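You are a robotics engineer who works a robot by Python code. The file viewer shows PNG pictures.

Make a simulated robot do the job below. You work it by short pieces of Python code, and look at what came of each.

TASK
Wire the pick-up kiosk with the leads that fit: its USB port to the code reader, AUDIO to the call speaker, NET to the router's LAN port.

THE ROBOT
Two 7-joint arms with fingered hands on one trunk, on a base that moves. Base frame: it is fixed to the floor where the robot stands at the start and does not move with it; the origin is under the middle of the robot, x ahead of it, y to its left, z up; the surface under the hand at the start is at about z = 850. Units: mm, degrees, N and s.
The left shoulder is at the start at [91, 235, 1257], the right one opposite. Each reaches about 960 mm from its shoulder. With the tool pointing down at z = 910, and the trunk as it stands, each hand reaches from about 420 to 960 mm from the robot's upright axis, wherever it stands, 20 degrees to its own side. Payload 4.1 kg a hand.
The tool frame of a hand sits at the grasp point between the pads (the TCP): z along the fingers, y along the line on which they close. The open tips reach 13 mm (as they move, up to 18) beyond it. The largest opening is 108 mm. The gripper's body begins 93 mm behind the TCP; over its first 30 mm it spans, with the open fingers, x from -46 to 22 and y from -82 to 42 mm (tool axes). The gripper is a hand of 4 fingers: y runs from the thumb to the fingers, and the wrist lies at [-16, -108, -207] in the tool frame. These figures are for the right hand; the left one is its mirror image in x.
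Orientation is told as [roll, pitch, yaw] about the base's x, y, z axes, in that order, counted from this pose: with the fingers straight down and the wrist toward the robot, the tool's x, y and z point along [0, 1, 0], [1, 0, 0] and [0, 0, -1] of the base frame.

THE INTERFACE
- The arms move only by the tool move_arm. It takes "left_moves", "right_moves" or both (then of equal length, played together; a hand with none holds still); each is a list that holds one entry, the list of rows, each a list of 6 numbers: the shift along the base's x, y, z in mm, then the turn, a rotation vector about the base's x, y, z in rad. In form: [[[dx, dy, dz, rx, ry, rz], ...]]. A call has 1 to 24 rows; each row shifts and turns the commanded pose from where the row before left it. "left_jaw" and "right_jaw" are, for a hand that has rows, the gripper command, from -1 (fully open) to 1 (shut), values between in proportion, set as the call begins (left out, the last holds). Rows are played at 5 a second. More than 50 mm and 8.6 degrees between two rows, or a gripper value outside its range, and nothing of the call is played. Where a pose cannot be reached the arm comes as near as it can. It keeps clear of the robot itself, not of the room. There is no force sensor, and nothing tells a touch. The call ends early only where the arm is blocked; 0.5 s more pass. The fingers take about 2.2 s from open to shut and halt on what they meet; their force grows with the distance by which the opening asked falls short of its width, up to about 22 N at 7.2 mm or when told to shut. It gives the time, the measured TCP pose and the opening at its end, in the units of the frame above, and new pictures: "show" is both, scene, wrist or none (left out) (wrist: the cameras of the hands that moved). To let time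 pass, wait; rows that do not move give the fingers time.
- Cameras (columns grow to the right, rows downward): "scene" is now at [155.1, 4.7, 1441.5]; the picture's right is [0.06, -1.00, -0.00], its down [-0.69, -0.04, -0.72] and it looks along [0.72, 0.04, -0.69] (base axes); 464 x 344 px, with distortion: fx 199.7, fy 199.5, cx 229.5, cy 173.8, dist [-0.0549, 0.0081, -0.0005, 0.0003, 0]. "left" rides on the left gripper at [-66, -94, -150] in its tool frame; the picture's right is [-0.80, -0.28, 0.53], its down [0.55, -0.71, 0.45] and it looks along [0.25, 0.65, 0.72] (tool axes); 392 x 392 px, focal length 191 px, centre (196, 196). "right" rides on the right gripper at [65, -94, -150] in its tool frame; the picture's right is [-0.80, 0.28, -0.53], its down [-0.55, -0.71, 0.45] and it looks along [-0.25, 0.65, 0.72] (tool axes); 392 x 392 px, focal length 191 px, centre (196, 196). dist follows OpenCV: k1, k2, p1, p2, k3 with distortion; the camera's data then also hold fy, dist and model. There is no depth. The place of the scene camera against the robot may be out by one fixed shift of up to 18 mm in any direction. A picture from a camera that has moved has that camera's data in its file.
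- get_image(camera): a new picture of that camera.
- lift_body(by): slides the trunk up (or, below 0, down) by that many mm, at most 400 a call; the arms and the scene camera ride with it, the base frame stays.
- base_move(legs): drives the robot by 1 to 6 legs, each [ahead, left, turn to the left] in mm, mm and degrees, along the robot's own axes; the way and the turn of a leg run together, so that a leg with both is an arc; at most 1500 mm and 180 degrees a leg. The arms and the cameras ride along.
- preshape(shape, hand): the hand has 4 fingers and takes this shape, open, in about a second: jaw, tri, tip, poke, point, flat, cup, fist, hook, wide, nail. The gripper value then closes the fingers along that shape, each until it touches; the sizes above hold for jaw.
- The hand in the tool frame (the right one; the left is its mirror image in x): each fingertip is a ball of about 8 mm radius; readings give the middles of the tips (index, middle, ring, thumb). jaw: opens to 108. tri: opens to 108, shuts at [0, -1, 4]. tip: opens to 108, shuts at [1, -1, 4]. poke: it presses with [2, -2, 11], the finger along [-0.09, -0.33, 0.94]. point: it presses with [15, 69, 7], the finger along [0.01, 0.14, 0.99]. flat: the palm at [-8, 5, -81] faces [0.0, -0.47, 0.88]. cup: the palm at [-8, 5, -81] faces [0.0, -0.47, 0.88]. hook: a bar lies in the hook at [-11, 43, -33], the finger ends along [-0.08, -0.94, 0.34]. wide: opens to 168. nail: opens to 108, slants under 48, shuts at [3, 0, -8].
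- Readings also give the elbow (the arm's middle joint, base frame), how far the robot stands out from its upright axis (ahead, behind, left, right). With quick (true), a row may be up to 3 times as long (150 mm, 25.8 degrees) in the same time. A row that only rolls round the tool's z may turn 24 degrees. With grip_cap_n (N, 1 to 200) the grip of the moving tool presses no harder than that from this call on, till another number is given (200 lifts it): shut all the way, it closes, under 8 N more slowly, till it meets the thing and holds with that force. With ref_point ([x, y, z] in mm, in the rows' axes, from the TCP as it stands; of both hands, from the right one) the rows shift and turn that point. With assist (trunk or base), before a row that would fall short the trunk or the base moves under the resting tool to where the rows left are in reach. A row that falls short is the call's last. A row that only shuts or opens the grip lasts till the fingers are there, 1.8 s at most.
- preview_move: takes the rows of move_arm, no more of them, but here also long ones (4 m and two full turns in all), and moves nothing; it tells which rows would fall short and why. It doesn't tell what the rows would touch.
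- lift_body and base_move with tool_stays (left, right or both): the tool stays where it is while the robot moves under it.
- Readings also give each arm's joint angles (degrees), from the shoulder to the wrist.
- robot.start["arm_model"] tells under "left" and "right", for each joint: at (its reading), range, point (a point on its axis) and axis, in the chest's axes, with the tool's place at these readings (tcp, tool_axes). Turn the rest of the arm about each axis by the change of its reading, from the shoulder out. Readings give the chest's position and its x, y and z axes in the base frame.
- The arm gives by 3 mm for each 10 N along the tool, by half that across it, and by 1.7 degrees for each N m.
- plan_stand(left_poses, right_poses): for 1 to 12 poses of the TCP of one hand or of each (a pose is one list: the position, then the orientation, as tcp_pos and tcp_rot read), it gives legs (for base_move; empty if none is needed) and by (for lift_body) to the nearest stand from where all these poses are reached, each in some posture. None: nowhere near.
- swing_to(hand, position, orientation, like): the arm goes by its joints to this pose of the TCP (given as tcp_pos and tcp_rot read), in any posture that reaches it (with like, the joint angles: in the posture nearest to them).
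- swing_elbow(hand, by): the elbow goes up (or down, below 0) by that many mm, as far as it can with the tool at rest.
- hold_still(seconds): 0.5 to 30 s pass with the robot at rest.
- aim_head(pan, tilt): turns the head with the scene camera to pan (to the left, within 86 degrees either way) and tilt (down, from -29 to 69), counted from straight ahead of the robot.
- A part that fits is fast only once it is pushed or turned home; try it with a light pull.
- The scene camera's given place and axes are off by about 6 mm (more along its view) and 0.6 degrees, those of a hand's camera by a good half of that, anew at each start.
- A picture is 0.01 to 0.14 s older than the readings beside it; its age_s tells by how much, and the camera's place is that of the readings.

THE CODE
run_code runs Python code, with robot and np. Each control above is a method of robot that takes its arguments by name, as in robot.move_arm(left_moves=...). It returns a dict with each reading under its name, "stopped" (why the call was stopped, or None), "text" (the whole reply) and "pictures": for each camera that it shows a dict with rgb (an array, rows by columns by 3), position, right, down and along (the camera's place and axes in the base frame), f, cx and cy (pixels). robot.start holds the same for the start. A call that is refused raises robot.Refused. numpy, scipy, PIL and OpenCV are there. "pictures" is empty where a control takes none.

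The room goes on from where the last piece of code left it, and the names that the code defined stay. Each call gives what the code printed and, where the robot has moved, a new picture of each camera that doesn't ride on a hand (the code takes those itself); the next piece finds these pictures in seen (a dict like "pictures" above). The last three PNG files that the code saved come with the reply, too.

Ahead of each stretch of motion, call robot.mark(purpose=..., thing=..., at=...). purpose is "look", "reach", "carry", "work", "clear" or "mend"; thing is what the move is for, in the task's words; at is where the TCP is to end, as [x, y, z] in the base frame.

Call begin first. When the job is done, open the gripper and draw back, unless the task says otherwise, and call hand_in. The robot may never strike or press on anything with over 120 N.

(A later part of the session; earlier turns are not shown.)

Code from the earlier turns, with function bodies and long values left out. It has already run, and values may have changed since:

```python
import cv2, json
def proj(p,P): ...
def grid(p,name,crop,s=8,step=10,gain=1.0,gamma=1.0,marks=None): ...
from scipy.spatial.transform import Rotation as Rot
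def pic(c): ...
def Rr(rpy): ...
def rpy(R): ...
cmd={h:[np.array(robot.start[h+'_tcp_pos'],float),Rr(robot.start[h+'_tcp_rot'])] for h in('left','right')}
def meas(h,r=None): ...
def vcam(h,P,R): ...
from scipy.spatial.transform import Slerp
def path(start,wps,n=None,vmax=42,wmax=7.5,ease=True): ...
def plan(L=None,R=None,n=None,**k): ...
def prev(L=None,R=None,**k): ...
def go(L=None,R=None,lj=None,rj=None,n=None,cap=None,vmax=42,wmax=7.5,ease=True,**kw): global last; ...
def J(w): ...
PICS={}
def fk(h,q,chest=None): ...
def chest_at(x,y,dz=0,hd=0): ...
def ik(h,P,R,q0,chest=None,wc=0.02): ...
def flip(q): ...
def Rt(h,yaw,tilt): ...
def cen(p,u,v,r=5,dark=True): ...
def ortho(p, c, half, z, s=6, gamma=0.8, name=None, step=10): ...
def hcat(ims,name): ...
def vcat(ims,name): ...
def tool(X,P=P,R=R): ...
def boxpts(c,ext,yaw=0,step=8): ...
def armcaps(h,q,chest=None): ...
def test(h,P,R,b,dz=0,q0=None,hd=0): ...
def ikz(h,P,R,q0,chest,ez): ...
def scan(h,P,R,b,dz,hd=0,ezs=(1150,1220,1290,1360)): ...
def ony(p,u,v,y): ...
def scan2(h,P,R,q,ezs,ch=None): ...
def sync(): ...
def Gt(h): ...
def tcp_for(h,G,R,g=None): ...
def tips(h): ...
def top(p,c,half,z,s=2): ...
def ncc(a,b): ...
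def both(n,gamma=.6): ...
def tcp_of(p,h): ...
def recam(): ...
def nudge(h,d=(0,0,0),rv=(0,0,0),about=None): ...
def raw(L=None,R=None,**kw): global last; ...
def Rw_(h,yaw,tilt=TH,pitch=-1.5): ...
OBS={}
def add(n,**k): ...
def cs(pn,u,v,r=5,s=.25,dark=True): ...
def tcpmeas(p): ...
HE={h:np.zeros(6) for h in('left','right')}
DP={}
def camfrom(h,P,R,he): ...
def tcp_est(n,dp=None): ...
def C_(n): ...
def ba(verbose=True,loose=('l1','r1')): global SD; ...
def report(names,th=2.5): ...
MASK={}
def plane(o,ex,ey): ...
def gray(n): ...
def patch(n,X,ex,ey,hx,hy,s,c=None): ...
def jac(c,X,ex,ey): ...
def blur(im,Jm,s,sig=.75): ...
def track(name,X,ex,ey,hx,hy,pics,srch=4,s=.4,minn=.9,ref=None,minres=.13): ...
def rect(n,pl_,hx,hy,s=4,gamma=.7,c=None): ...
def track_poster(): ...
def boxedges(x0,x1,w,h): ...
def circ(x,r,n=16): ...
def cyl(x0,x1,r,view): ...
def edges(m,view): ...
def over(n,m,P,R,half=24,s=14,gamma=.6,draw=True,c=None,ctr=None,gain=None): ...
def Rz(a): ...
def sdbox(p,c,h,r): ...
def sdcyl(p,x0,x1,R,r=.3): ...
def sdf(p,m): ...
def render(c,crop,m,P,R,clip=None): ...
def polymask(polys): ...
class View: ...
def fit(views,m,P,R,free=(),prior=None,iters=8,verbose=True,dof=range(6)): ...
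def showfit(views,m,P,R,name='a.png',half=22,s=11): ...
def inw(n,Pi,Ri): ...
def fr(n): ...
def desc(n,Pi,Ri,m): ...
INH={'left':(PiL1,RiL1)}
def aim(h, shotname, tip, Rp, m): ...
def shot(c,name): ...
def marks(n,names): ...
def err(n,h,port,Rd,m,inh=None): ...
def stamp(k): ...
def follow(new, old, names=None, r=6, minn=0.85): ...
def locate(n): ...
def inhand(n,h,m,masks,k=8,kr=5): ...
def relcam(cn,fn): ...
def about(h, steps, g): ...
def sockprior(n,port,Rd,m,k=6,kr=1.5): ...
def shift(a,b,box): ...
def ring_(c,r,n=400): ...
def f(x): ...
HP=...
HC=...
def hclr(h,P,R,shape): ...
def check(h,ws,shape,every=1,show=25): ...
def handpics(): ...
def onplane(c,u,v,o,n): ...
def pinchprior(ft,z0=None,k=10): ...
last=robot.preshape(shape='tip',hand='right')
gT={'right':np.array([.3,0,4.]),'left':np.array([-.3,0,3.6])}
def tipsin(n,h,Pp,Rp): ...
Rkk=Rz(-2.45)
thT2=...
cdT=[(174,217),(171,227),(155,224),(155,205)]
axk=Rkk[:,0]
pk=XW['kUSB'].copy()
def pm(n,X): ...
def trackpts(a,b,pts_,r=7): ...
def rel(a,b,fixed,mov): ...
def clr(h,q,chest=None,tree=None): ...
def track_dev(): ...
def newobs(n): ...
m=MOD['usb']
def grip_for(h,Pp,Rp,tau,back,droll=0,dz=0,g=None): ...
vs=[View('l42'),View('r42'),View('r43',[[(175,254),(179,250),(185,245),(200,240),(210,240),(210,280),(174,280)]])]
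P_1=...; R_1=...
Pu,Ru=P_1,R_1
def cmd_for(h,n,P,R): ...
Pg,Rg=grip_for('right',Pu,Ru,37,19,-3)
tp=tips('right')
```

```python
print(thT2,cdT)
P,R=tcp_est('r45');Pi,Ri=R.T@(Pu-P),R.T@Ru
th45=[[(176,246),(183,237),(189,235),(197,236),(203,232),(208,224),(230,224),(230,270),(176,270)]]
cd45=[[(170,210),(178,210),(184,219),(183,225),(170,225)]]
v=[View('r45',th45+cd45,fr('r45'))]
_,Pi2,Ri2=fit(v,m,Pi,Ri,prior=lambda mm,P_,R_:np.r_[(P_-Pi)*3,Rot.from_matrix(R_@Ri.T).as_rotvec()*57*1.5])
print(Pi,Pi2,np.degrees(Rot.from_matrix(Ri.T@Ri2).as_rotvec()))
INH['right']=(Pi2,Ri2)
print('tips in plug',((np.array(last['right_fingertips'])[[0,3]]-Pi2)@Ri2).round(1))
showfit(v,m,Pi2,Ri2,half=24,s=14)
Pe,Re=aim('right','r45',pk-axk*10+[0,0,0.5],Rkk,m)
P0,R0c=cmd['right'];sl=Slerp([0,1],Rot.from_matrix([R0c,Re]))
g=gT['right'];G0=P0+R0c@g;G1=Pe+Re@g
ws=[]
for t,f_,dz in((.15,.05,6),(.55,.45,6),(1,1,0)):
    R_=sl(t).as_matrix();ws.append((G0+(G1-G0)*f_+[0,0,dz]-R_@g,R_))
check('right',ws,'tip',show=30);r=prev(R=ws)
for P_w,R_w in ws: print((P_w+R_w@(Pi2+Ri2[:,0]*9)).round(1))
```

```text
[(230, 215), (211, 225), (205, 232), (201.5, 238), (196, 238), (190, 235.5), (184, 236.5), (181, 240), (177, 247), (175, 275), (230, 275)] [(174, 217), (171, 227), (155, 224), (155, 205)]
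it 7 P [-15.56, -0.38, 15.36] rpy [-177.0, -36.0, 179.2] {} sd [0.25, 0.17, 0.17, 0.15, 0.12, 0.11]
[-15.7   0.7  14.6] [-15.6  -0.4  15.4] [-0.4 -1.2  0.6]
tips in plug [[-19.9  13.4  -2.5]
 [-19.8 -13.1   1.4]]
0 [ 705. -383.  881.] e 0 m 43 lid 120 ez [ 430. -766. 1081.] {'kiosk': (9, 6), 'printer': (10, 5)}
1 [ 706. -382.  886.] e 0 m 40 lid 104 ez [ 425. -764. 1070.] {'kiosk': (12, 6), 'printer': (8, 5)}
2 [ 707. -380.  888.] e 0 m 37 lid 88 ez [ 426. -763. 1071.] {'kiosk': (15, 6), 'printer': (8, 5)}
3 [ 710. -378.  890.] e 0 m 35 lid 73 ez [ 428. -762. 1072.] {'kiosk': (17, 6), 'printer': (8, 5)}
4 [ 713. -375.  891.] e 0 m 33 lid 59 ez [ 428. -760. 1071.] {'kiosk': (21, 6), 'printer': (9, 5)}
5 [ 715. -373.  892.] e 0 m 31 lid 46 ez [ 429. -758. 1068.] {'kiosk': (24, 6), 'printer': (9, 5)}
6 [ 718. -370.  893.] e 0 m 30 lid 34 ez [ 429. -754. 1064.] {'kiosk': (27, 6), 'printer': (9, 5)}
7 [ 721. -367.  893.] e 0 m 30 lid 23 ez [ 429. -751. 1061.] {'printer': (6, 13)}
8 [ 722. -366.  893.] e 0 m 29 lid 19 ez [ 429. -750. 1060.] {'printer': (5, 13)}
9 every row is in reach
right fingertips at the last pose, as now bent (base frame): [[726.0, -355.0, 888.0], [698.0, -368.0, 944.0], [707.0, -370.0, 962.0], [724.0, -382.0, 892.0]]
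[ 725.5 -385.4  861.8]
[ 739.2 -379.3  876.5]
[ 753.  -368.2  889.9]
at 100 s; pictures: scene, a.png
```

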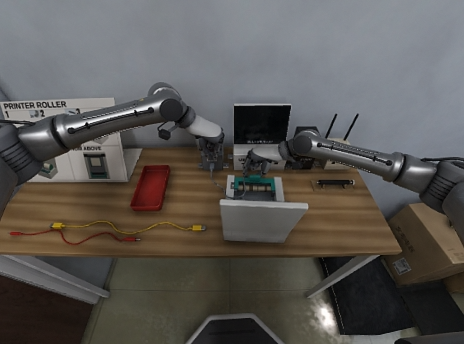

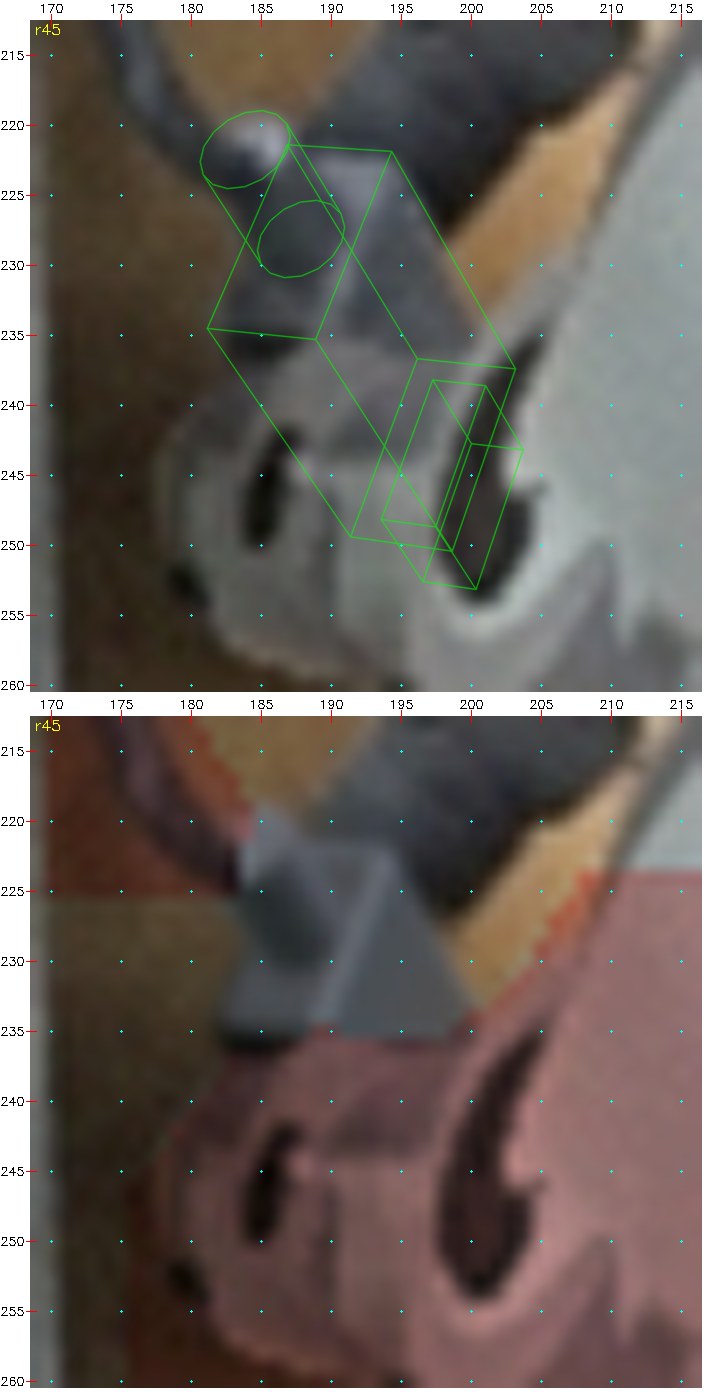

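```python
print(last['right_elbow'],last['right_joint angles'],last['chest position'])
Pe,Re=aim('right','r45',pk-axk*5.5+[0,0,0.5],Rkk,m)
scan2('right',Pe,Re,np.array(last['right_joint angles']),[1040,1080,1120,1160,1200])
print(hclr('right',Pe,Re,'tip'))
# sight lines from candidate left-camera places to the nose
def handballs(h,P,R,shape='tip'):
    s=1 if h=='right' else -1;pts_=HP[shape]+HC;return np.array([P+R@(np.array(p)*[s,1,1]) for p,r_ in pts_]),np.array([r_ for p,r_ in pts_])
def sight(cpos,X,h,P,R,shape='tip'):
    B,rr=handballs(h,P,R,shape);d=X-cpos;L=np.linalg.norm(d);d/=L;t=np.clip((B-cpos)@d,0,L)
    c=np.linalg.norm(B-(cpos+t[:,None]*d),axis=1)-rr;return round(c.min(),1),int(c.argmin())
for PL_,RL_ in(([722,-255,972],Rw_('left',-92,5,0)),([722,-275,930],Rw_('left',-92,10,0)),([725,-285,925],Rr([0,0,0])@np.eye(3))):
    c=camfrom('left',np.array(PL_,float),RL_,HE['left']);X=pk-axk*8
    print(PL_,c['position'].round(),np.linalg.norm(c['position']-X).round(),proj(c,X),sight(c['position'],X,'right',Pe,Re),hclr('left',np.array(PL_,float),RL_,'tip'))
```

```text
[441.6, -775.8, 1116.6] [50.7, 51.2, -61.5, 100.3, 99.2, -36.8, -19.8] [92.2, -299.7, 1244.2]
right [ 727.  -366.4  893.2] [ 422. -740. 1040.] e0 m30 c20/22 | [ 440. -754. 1080.] e0 m30 c26/24 | [ 458. -760. 1120.] e0 m31 c31/27 | [ 474. -759. 1160.] e0 m31 c39/33 | [ 490. -751. 1200.] e0 m33 c48/45
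{'kiosk': (26, 0), 'speaker': (156, 5), 'reader': (59, 6), 'router': (273, 5), 'roller': (203, 15), 'printer': (9, 13), 'lid': (81, 15)}
[722, -255, 972] [ 646. -161. 1115.] 326.0 [[189.9 203.8]] (np.float64(12.4), 6) {'kiosk': (76, 0), 'speaker': (268, 11), 'reader': (49, 0), 'router': (400, 2), 'roller': (355, 2), 'printer': (64, 0), 'lid': (190, 15)}
[722, -275, 930] [ 634. -180. 1066.] 285.0 [[179.3 202.3]] (np.float64(12.2), 7) {'kiosk': (52, 1), 'speaker': (244, 11), 'reader': (37, 0), 'router': (373, 11), 'roller': (323, 2), 'printer': (33, 1), 'lid': (165, 15)}
[725, -285, 925] [ 634. -352. 1075.] 222.0 [[267.7 183.5]] (np.float64(-2.8), 9) {'kiosk': (39, 1), 'speaker': (250, 15), 'reader': (11, 1), 'router': (374, 15), 'roller': (326, 15), 'printer': (20, 4), 'lid': (122, 15)}
at 100 s; pictures: none, as the robot has not moved
```

```python
dm=cv2.distanceTransform((~MASK['left'].astype(bool)).astype(np.uint8),cv2.DIST_L2,3)
Br,rr_=handballs('right',Pe,Re)
cordL=np.array([[768,-252,890],[750,-251,890],[730,-250,890],[710,-250,892],[690,-256,895],[665,-270,903],[640,-285,915]],float)
out=[]
for x in(715,730,745):
  for y in(-255,-270,-285):
    for z in(920,935,950):
      for yaw in(-92,-80,-68,-56):
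        for tilt in(0,10,20):
          for pit in(-12,0,12):
            R_=Rw_('left',yaw,tilt,pit);P_1=np.array([x,y,z],float);c=camfrom('left',P_1,R_,HE['left']);X=pk-axk*6
            uv=proj(c,X)[0]
            if not(20<uv[0]<370 and 20<uv[1]<370) or dm[int(uv[1]),int(uv[0])]<8:continue
            B,r2=handballs('left',P_1,R_)
            dd=(np.linalg.norm(B[:,None]-Br[None],axis=2)-r2[:,None]-rr_[None]).min()
            if dd<30:continue
            if (np.linalg.norm(B[:,None]-cordL[None],axis=2)-r2[:,None]).min()<18:continue
            s_=sight(c['position'],X,'right',Pe,Re)[0]
            if s_<9:continue
            if min(v[0] for v in hclr('left',P_1,R_,'tip').values())<14:continue
            d=c['position']-X;out.append((np.linalg.norm(d),x,y,z,yaw,tilt,pit,round(np.degrees(np.arcsin(d[2]/np.linalg.norm(d)))),round(dd),s_,uv.round().tolist(),c['position'].round().tolist()))
out.sort()
for o in out[:25]:print(o)
print(len(out))
```

```text
(np.float64(278.94210932000675), 730, -255, 920, -68, 0, 0, 40, 30, np.float64(11.2), [194.0, 169.0], [634.0, -195.0, 1070.0])
(np.float64(288.81907256899865), 730, -255, 935, -68, 0, 0, 42, 31, np.float64(9.5), [200.0, 174.0], [634.0, -195.0, 1085.0])
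(np.float64(289.76942216343906), 745, -270, 950, -68, 0, -12, 40, 35, np.float64(12.6), [222.0, 197.0], [638.0, -183.0, 1077.0])
(np.float64(292.30110528675334), 730, -255, 935, -68, 10, -12, 33, 31, np.float64(10.4), [215.0, 181.0], [601.0, -180.0, 1049.0])
(np.float64(293.1808084846227), 745, -255, 950, -68, 10, -12, 36, 40, np.float64(11.1), [229.0, 183.0], [616.0, -180.0, 1064.0])
(np.float64(295.8134976333751), 745, -270, 950, -80, 0, -12, 39, 32, np.float64(17.0), [211.0, 203.0], [658.0, -163.0, 1077.0])
(np.float64(296.4256252765747), 745, -255, 950, -80, 10, 0, 41, 31, np.float64(12.2), [204.0, 179.0], [639.0, -181.0, 1086.0])
(np.float64(296.5883315229099), 745, -255, 950, -80, 20, -12, 32, 33, np.float64(12.3), [222.0, 184.0], [613.0, -163.0, 1046.0])
(np.float64(296.9774335041305), 730, -255, 935, -68, 0, -12, 35, 36, np.float64(13.7), [210.0, 187.0], [623.0, -168.0, 1062.0])
(np.float64(299.63129941732706), 745, -255, 950, -68, 0, -12, 39, 46, np.float64(15.0), [223.0, 190.0], [638.0, -168.0, 1077.0])
(np.float64(300.704535712549), 730, -255, 950, -68, 10, -12, 35, 32, np.float64(9.3), [221.0, 186.0], [601.0, -180.0, 1064.0])
(np.float64(302.10129451045424), 745, -255, 950, -80, 10, -12, 35, 38, np.float64(14.9), [216.0, 191.0], [634.0, -155.0, 1064.0])
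(np.float64(305.3334069890872), 745, -255, 950, -92, 20, -12, 31, 35, np.float64(14.1), [213.0, 195.0], [635.0, -137.0, 1046.0])
(np.float64(305.9168989903741), 730, -255, 950, -68, 0, -12, 38, 38, np.float64(13.0), [215.0, 193.0], [623.0, -168.0, 1077.0])
(np.float64(306.4772815812123), 745, -255, 950, -80, 0, -12, 38, 43, np.float64(16.9), [210.0, 196.0], [658.0, -148.0, 1077.0])
(np.float64(308.5167916661699), 730, -255, 950, -80, 10, -12, 34, 32, np.float64(14.0), [209.0, 196.0], [619.0, -155.0, 1064.0])
16
at 100 s; pictures: none, as the robot has not moved
```

```python
P0,R0c=cmd['right'];sl=Slerp([0,1],Rot.from_matrix([R0c,Re]))
g=gT['right'];G0=P0+R0c@g;G1=Pe+Re@g
ws=[]
for t,f_,dz in((.12,.08,6),(.55,.55,6),(1,1,0)):
    R_=sl(t).as_matrix();ws.append((G0+(G1-G0)*f_+[0,0,dz]-R_@g,R_))
wsL=[(np.array([745,-266,952.]),Rw_('left',-72,0,-12))]
check('right',ws,'tip',show=30,every=2);check('left',wsL,'tip',show=30,every=2)
robot.mark(purpose='carry',thing='USB lead plug to the kiosk USB port',at=Pe.round().tolist())
raw(R=[[0,0,0]],right_jaw=1,grip_cap_n=18)
go(L=wsL,R=ws,wmax=6)
stamp('46')
print(last['right_elbow'],last['left_elbow'],last['right_fingertips'])
hcat([cv2.resize(PICS['l46']['rgb'],None,fx=2.2,fy=2.2,interpolation=cv2.INTER_CUBIC),cv2.resize(PICS['r46']['rgb'],None,fx=2.2,fy=2.2,interpolation=cv2.INTER_CUBIC)],'b.png')
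Pw,Rw=inw('r46',*INH['right'])
hcat([over(n,m,Pw,Rw,26,14) for n in('l46','r46')],'a.png')
```

```text
0 [ 705. -383.  883.] e 0 m 43 lid 120 ez [ 431. -766. 1082.] {'kiosk': (9, 6), 'printer': (10, 5)}
2 [ 711. -379.  890.] e 0 m 38 lid 91 ez [ 429. -761. 1073.] {'kiosk': (12, 6), 'printer': (11, 5)}
4 [ 717. -374.  893.] e 0 m 34 lid 64 ez [ 432. -758. 1073.] {'kiosk': (17, 6), 'printer': (13, 5)}
6 [ 723. -369.  893.] e 0 m 31 lid 39 ez [ 432. -752. 1065.] {'kiosk': (23, 6), 'printer': (13, 5)}
8 [ 727. -366.  893.] e 0 m 30 lid 23 ez [ 431. -748. 1059.] {'kiosk': (26, 0), 'printer': (9, 13)}
0 [ 725. -257.  969.] e 0 m 43 lid 167 ez [ 502.  121. 1170.] {}
2 [ 737. -262.  959.] e 0 m 43 lid 162 ez [ 488.  126. 1134.] {'reader': (28, 0)}
4 [ 745. -266.  952.] e 0 m 43 lid 157 ez [ 476.  128. 1111.] {'reader': (16, 0)}
right pos [ 705.6 -385.9  878.8] rot [16.0, -14.6, 62.7] err [ 1.1 -2.2  1. ] [-0.1 -0.  -0.2] w 9.3 [[0.9, 12.4, 4.8], [-0.2, -13.8, 3.1]]
left n 11 pos [ 745.6 -268.   952.1] rot [0.0, -11.9, -72.1] err [ 0.6 -2.   0.1] [ 0.1  0.  -0.1] w 0.1
right n 11 pos [ 727.9 -367.7  895.8] rot [-35.6, 2.6, 87.0] err [ 0.9 -1.3  2.6] [0.  0.2 0. ] w 10.1
[441.5, -759.4, 1098.6] [487.4, 139.6, 1157.7] [[0.9, 12.4, 4.8], [-9.2, -3.1, -63.8], [-26.7, -3.7, -70.8], [0.2, -14.8, 3.1]]
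at 104 s; pictures: scene, b.png, a.png
```

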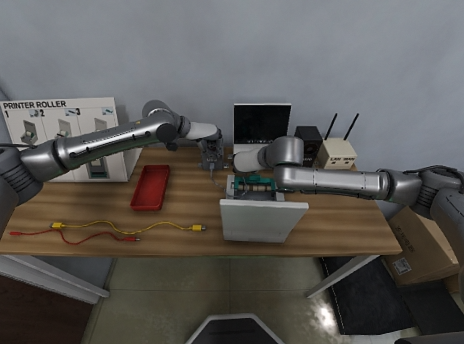

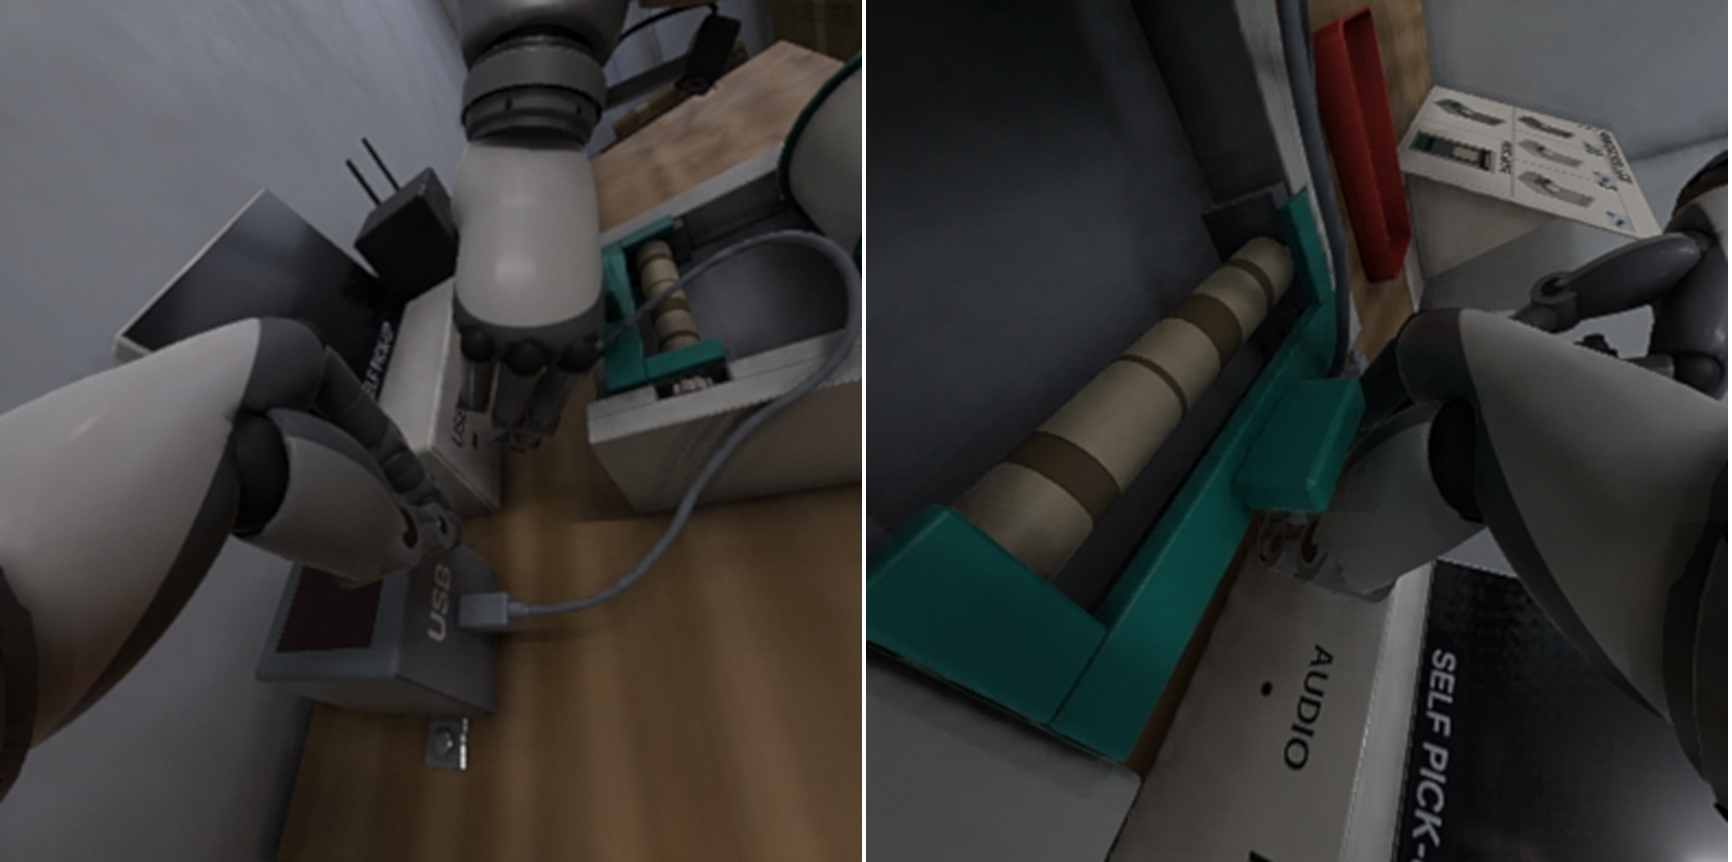

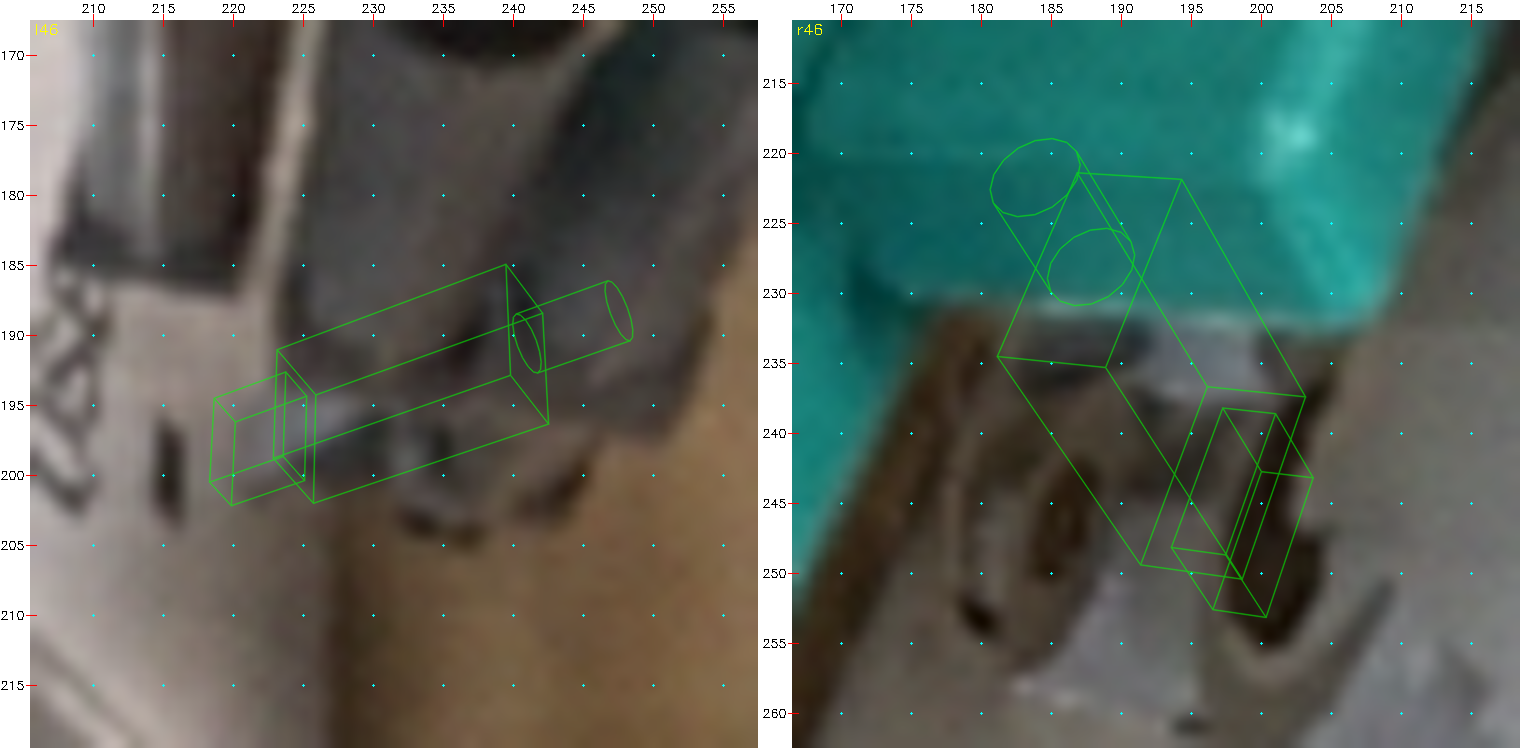

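```python
def avgshot(n,N=8):
    h=PICS[n]['cam'];acc=[PICS[n]['rgb'].astype(np.float32)]
    for i in range(N):
        acc.append(robot.get_image(camera=h)['pictures'][h]['rgb'].astype(np.float32))
    d=[np.abs(a-acc[-1]).mean().round(2) for a in acc]
    PICS[n]['rgbf']=np.mean(acc[1:],0);PICS[n]['rgb']=np.clip(PICS[n]['rgbf']+.5,0,255).astype(np.uint8);PICS[n].pop('g',None);return d
print(avgshot('l46'),avgshot('r46'))
print(newobs('l46'),newobs('r46'))
def enh(n,crop,s=22,sat=3,marks_=None):
    x0,y0,x1,y1=crop;im=PICS[n].get('rgbf',PICS[n]['rgb']).astype(np.float32).copy();g=im.mean(2,keepdims=True)
    w=im[y0:y1,x0:x1];lo,hi=np.percentile(w,1),np.percentile(w,99.5);ch=im-g;ch0=(w-w.mean(2,keepdims=True)).mean((0,1))
    im=np.clip((g-lo)/(hi-lo)*235+10+(ch-ch0*.8)*sat*255/(hi-lo)*.5,0,255)
    return grid({'rgb':im.astype(np.uint8)},None,crop,s,5,marks=marks_)
hcat([enh('l46',(203,182,248,214),30,marks_=marks('l46',['kUSB']))],'a.png')
ks=['kUSB','kAUD','kNET','rUSB','winNL','winNR','winFL','winFR','kLabA','kBotL','rdBotL']
hcat([grid(PICS['l46'],None,(110,180,250,345),5,gain=1.5,gamma=.8,marks=marks('l46',ks)),grid(PICS['r46'],None,(150,250,290,392),6,gain=1.8,gamma=.8,marks=marks('r46',ks))],'b.png')
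```

```text
[np.float32(3.22), np.float32(1.44), np.float32(5.73), np.float32(2.33), np.float32(1.2), np.float32(2.43), np.float32(6.96), np.float32(5.69), np.float32(0.0)] [np.float32(5.85), np.float32(1.43), np.float32(1.39), np.float32(2.7), np.float32(2.82), np.float32(6.28), np.float32(3.6), np.float32(0.83), np.float32(0.0)]
['winFLp', 'scrT3'] ['po4', 'po5', 'po8', 'po11', 'po12', 'po15', 'po26', 'po27', 'po30', 'po35', 'po38', 'po40', 'scrT0', 'scrT1']
at 104 s; pictures: a.png, b.png
```

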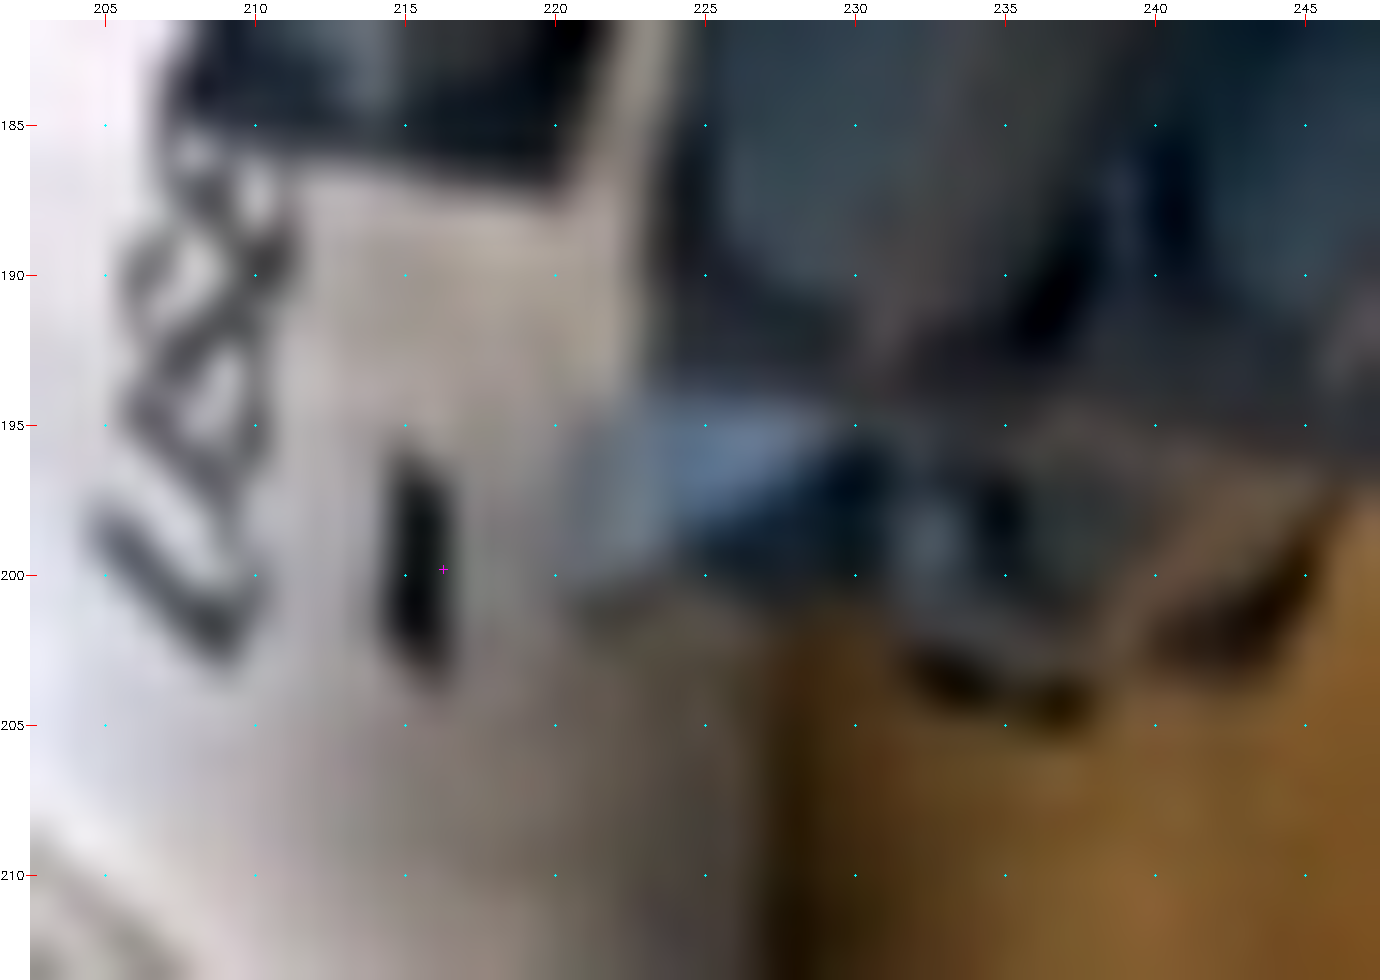

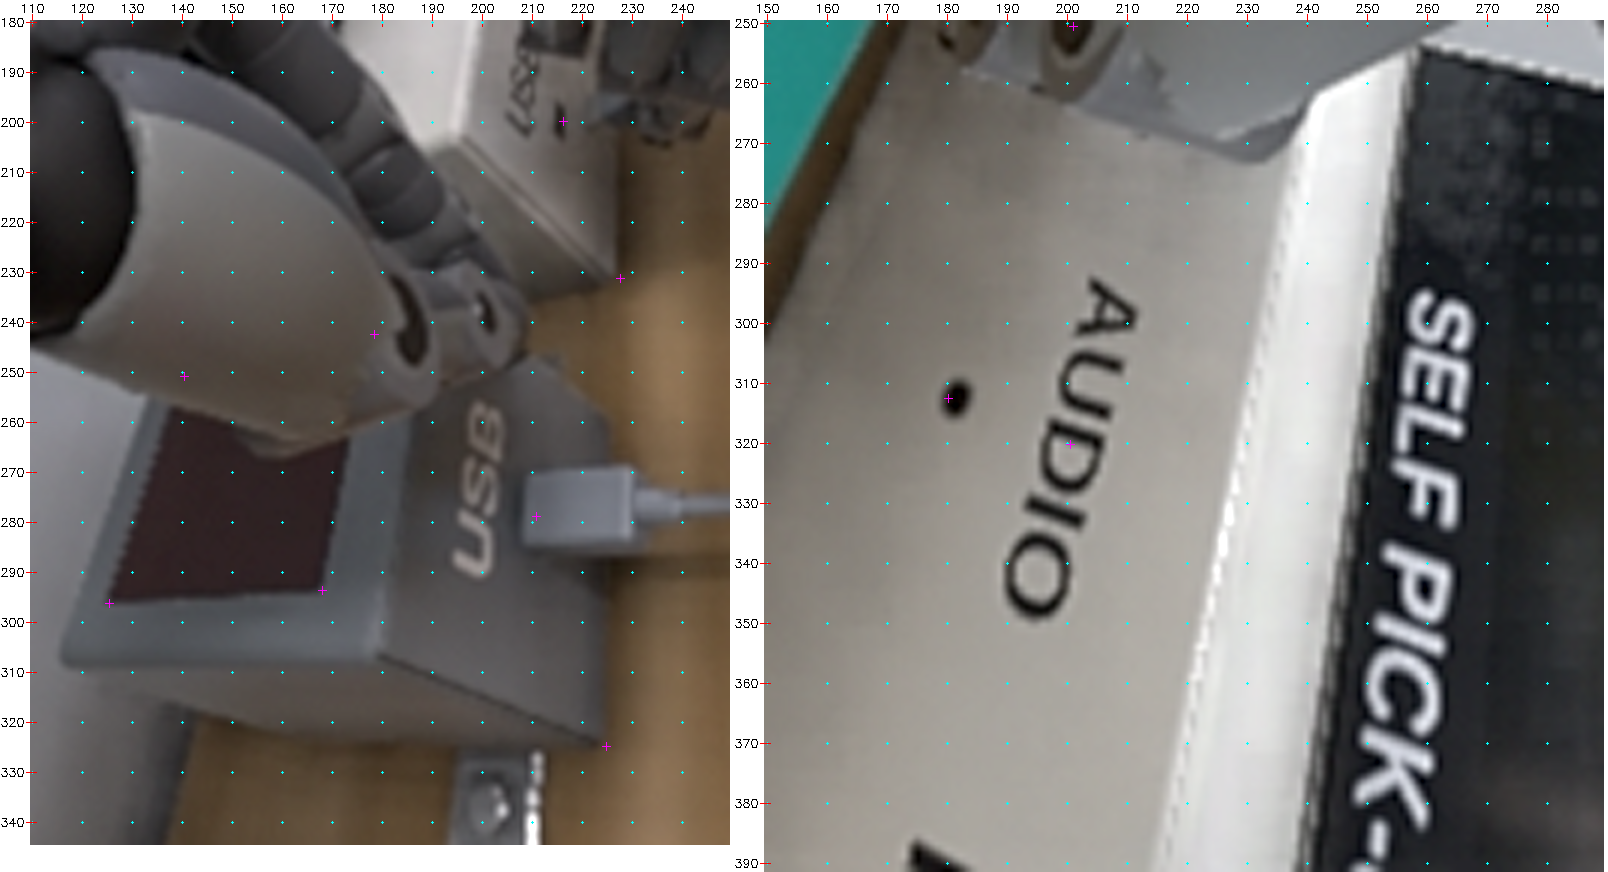

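```python
add('kUSB',l46=(*cen(PICS['l46'],215.5,200,6),.15));add('kAUD',r46=(*cen(PICS['r46'],181.4,312.5,6),.2))
add('winNL',l46=(168.0,293.7,.5));add('winFL',l46=(125.4,296.2,.5))
print(OBS['kUSB']['l46'],OBS['kAUD']['r46'])
for n in('l46','r46'):locate(n)
print(marks('l46',['kUSB']),marks('r46',['kAUD']))
err('r46','right',pk,Rkk,m)
Pw,Rw=inw('r46',*INH['right'])
mk46=[[(223,180),(260,180),(260,210),(231,210),(231,194.3),(223,193.8)],[(200,180),(217.5,180),(217.5,210),(200,210)]]
Pt,Rt_=tcp_est('r46');ftw=Pt+np.array(last['right_fingertips'])[[0,3]]@Rt_.T
def prior46(mm,P_,R_):
    d=(P_-19*R_[:,0])-(Pw-19*Rw[:,0]);e=Rot.from_matrix(Rw.T@R_).as_rotvec()*57
    return np.r_[(Rw.T@d)*[1.5,3,1.5],e*[.8,.2,.8]]
v=[View('l46',mk46,rgb=PICS['l46']['rgbf'],w=2)]
_,P_1,R_1=fit(v,m,Pw,Rw,prior=prior46,iters=12)
print('tip-port',(Rkk.T@(P_1+R_1[:,0]*9-pk)).round(2),Rot.from_matrix(Rkk.T@R_1).as_euler('xyz',degrees=True),((ftw-P_1)@R_1).round(1))
showfit(v,m,P_1,R_1,half=20,s=18)
```

```text
(215.5, 199.94, 0.15) (181.65, 312.59, 0.2)
l46 5 dp [-1.1  0.4  0.1] rms 1.79 tcp-cmd [-0.  -2.   0.4]
r46 15 dp [-0.  -0.3 -1.4] rms 0.5 tcp-cmd [-0.  -1.4  0.1]
[[215.6 199.8]] [[181.6 312.6]]
r46 tip-port (axial,left,up) [-5.96, -0.26, -0.32] rpy [-0.1  0.5  0.2]
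it 11 P [747.09, -370.31, 888.52] rpy [1.0, 7.6, -3.4] {} sd [0.36, 0.3, 0.36, 0.26, 0.33, 0.26]
tip-port [-7.4 -1.4 -2.8] [ 1.   7.6 -1. ] [[-18.1  13.5  -2.8]
 [-18.7 -13.5   0.6]]
at 104 s; pictures: a.png
```

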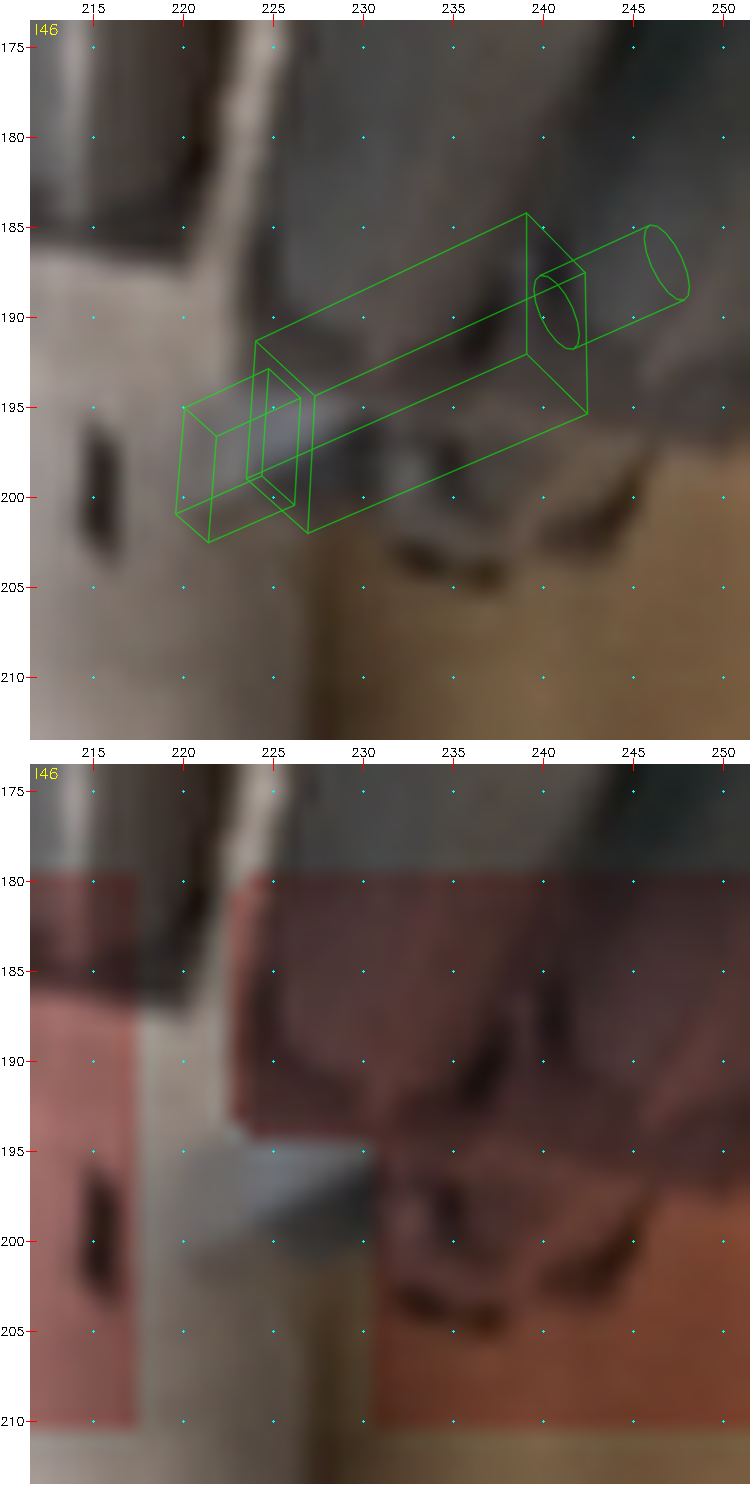

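```python
Pt,Rt_=tcp_est('r46');INH['right']=(Rt_.T@(P_1-Pt),Rt_.T@R_1)
gtip=INH['right'][0]+INH['right'][1][:,0]*9
robot.mark(purpose='work',thing='USB lead plug into the kiosk USB port',at=(cmd['right'][0]+axk*16).round().tolist())
d=Rkk@np.array([5.0,.9,2.6]);rv=Rkk@np.array([0,-2.5,.5])
raw(R=about('right',[(d*.6,rv*.6),(d*.4,rv*.4)],gtip))
stamp('47');avgshot('l47');avgshot('r47');DP['l47']=DP['l46'];PICS['l47']['tm']=PICS['l46']['tm']
print(shift('l46','l47',(195,260,225,295)),follow('r47','r46'));locate('r47')
err('r47','right',pk,Rkk,m)
Pw,Rw=inw('r47',*INH['right'])
hcat([enh('l47',(203,182,248,214),20),enh('r47',(170,210,215,255),15,sat=1)],'b.png')
hcat([over(n,m,Pw,Rw,22,16) for n in('l47','r47')],'a.png')
print(hclr('right',*tcp_est('r47'),'tip'))
```

```text
right pos [ 733.4 -367.1  895. ] rot [-38.1, 2.6, 87.3] err [ 1.7 -1.2  0.4] [ 0.   0.2 -0.1] w 9.3 [[0.9, 12.4, 4.8], [0.2, -14.8, 3.1]]
(np.float64(-0.4), np.float64(-0.2), 0.99) 14
r47 14 dp [-0.3 -0.  -0.7] rms 0.63 tcp-cmd [ 0.7 -0.5 -0.3]
r47 tip-port (axial,left,up) [-1.76, 0.33, -0.58] rpy [ 1.   5.1 -0.5]
{'kiosk': (20, 0), 'speaker': (154, 5), 'reader': (58, 6), 'router': (272, 5), 'roller': (198, 15), 'printer': (11, 13), 'lid': (84, 15)}
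at 105 s; pictures: scene, b.png, a.png
```

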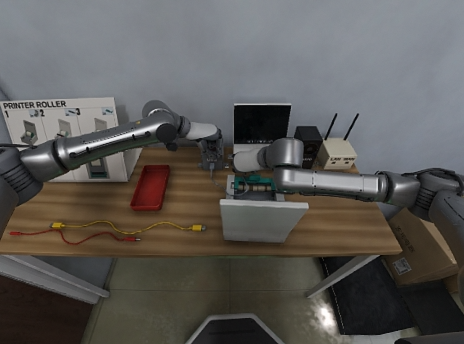

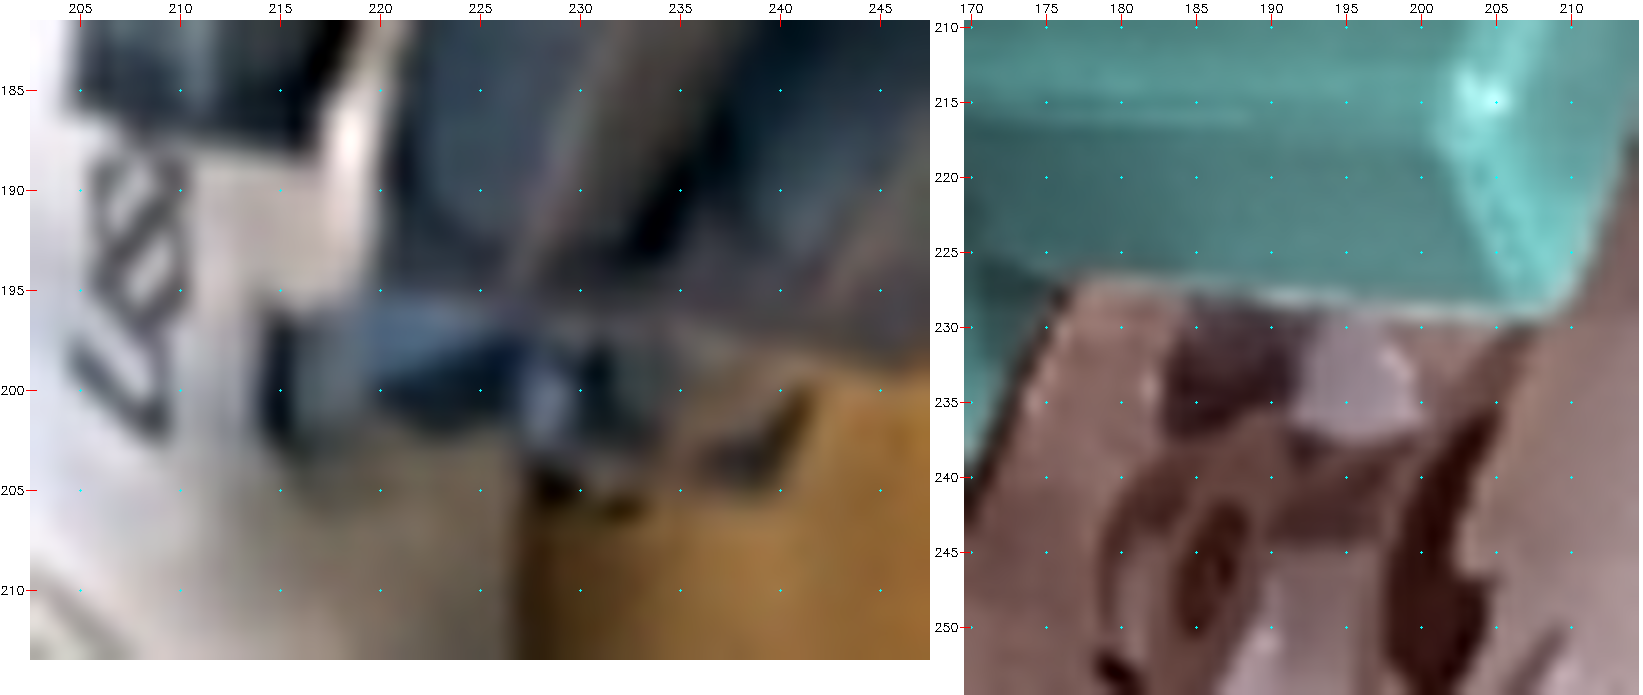

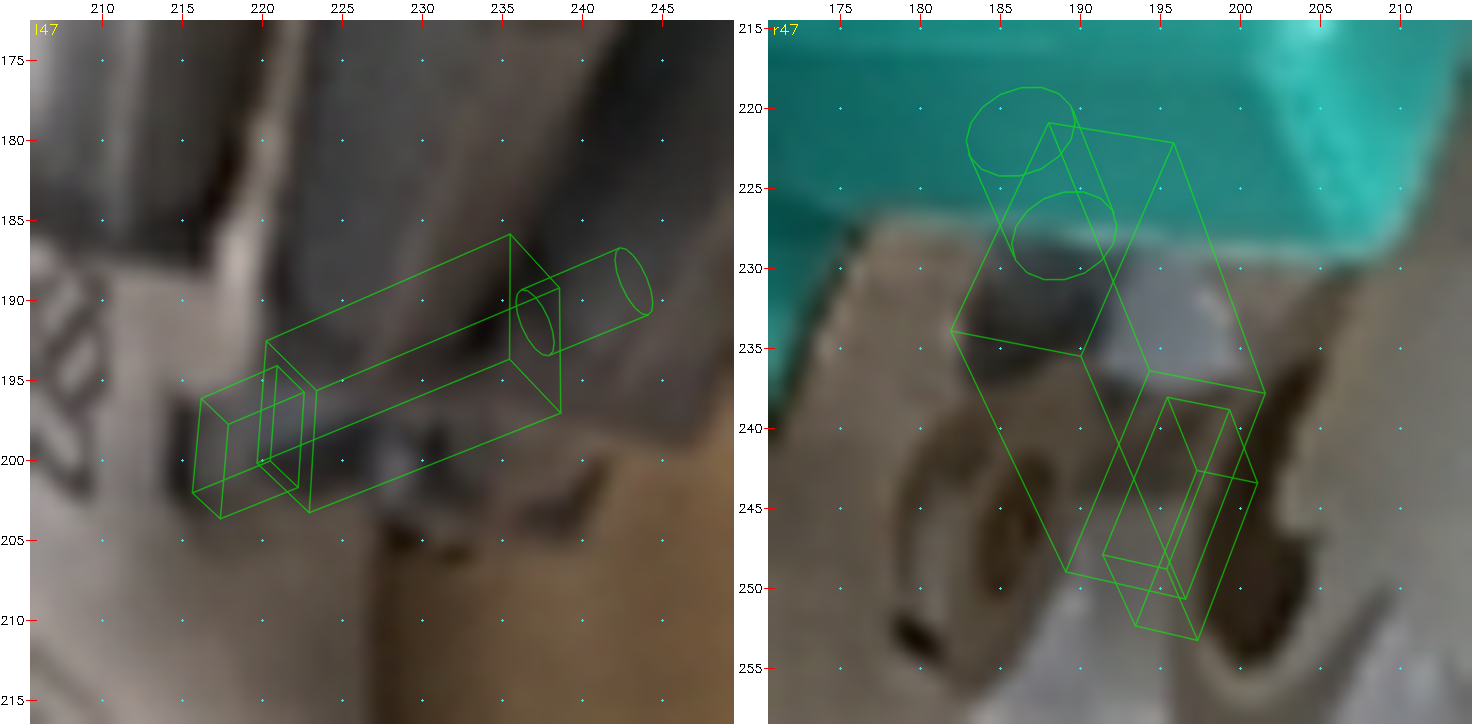

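```python
class ViewB(View):
    def __init__(s,*a,bgim=None,bgsel=None,**k):
        super().__init__(*a,**k);s.bgim=bgim;s.bgsel=bgsel
    def prep(s,m,P,R):
        super().prep(m,P,R);x0,y0,x1,y1=s.crop;w=s.bgsel[y0:y1,x0:x1][...,None];s.bg=s.bg*(1-w)+s.bgim[y0:y1,x0:x1]*w
def warpbg(old,new,box,ref):
    sh=shift(old,new,box);B=cv2.warpAffine(PICS[old]['rgbf'],np.array([[1,0,sh[0]],[0,1,sh[1]]],float),(392,392),flags=cv2.INTER_CUBIC)
    x0,y0,x1,y1=ref;return B*(PICS[new]['rgbf'][y0:y1,x0:x1].mean((0,1))/B[y0:y1,x0:x1].mean((0,1))),sh
bg,sh=warpbg('l46','l47',(200,190,213,208),(211,196,213,206));print(sh)
for k in OBS:
    if 'l46' in OBS[k]: OBS[k]['l47']=(OBS[k]['l46'][0]+sh[0],OBS[k]['l46'][1]+sh[1],OBS[k]['l46'][2])
locate('l47');print(marks('l47',['kUSB']),OBS['kUSB']['l47'])
sel=np.zeros((392,392),np.float32);sel[192:206,205:219]=1
mk47=[[(219.5,180),(260,180),(260,210),(227,210),(227,195.8),(219.5,195.2)]]
mr47=[[(160,200),(230,200),(230,231),(200,230),(160,226.5)],[(176,246),(183,239),(189,236.5),(192,237.5),(201,236.5),(205,231),(230,224),(230,270),(176,270)]]
Pw,Rw=inw('r47',*INH['right'])
def prior47(mm,P_,R_):
    d=(P_-19*R_[:,0])-(Pw-19*Rw[:,0]);e=Rot.from_matrix(Rw.T@R_).as_rotvec()*57
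    return np.r_[(Rw.T@d)*[2,3,2],e*[.8,.4,.8]]
v=[ViewB('l47',mk47,rgb=PICS['l47']['rgbf'],w=2,bgim=bg,bgsel=sel),View('r47',mr47,rgb=PICS['r47']['rgbf'],w=1)]
for vv in (v[:1],v):
    _,P_2,R_2=fit(vv,m,Pw,Rw,prior=prior47,iters=12)
    print('tip-port',(Rkk.T@(P_2+R_2[:,0]*9-pk)).round(2),Rot.from_matrix(Rkk.T@R_2).as_euler('xyz',degrees=True))
showfit(v,m,P_2,R_2,half=20,s=16)
```

```text
(np.float64(-0.3), np.float64(-0.2), 0.97)
l47 5 dp [-1.4  0.6 -0.3] rms 1.89 tcp-cmd [-0.3 -1.9  0. ]
[[215.4 199.6]] (np.float64(215.2), np.float64(199.74), 0.15)
it 11 P [753.23, -369.06, 889.0] rpy [3.5, 9.2, -3.3] {} sd [0.3, 0.27, 0.28, 0.23, 0.27, 0.24]
tip-port [-1.3  0.1 -2.6] [ 3.5  9.2 -0.8]
it 11 P [753.25, -369.04, 889.14] rpy [1.7, 8.7, -1.2] {} sd [0.21, 0.13, 0.12, 0.19, 0.12, 0.16]
tip-port [-1.3  0.5 -2.4] [1.7 8.7 1.3]
at 105 s; pictures: a.png
```

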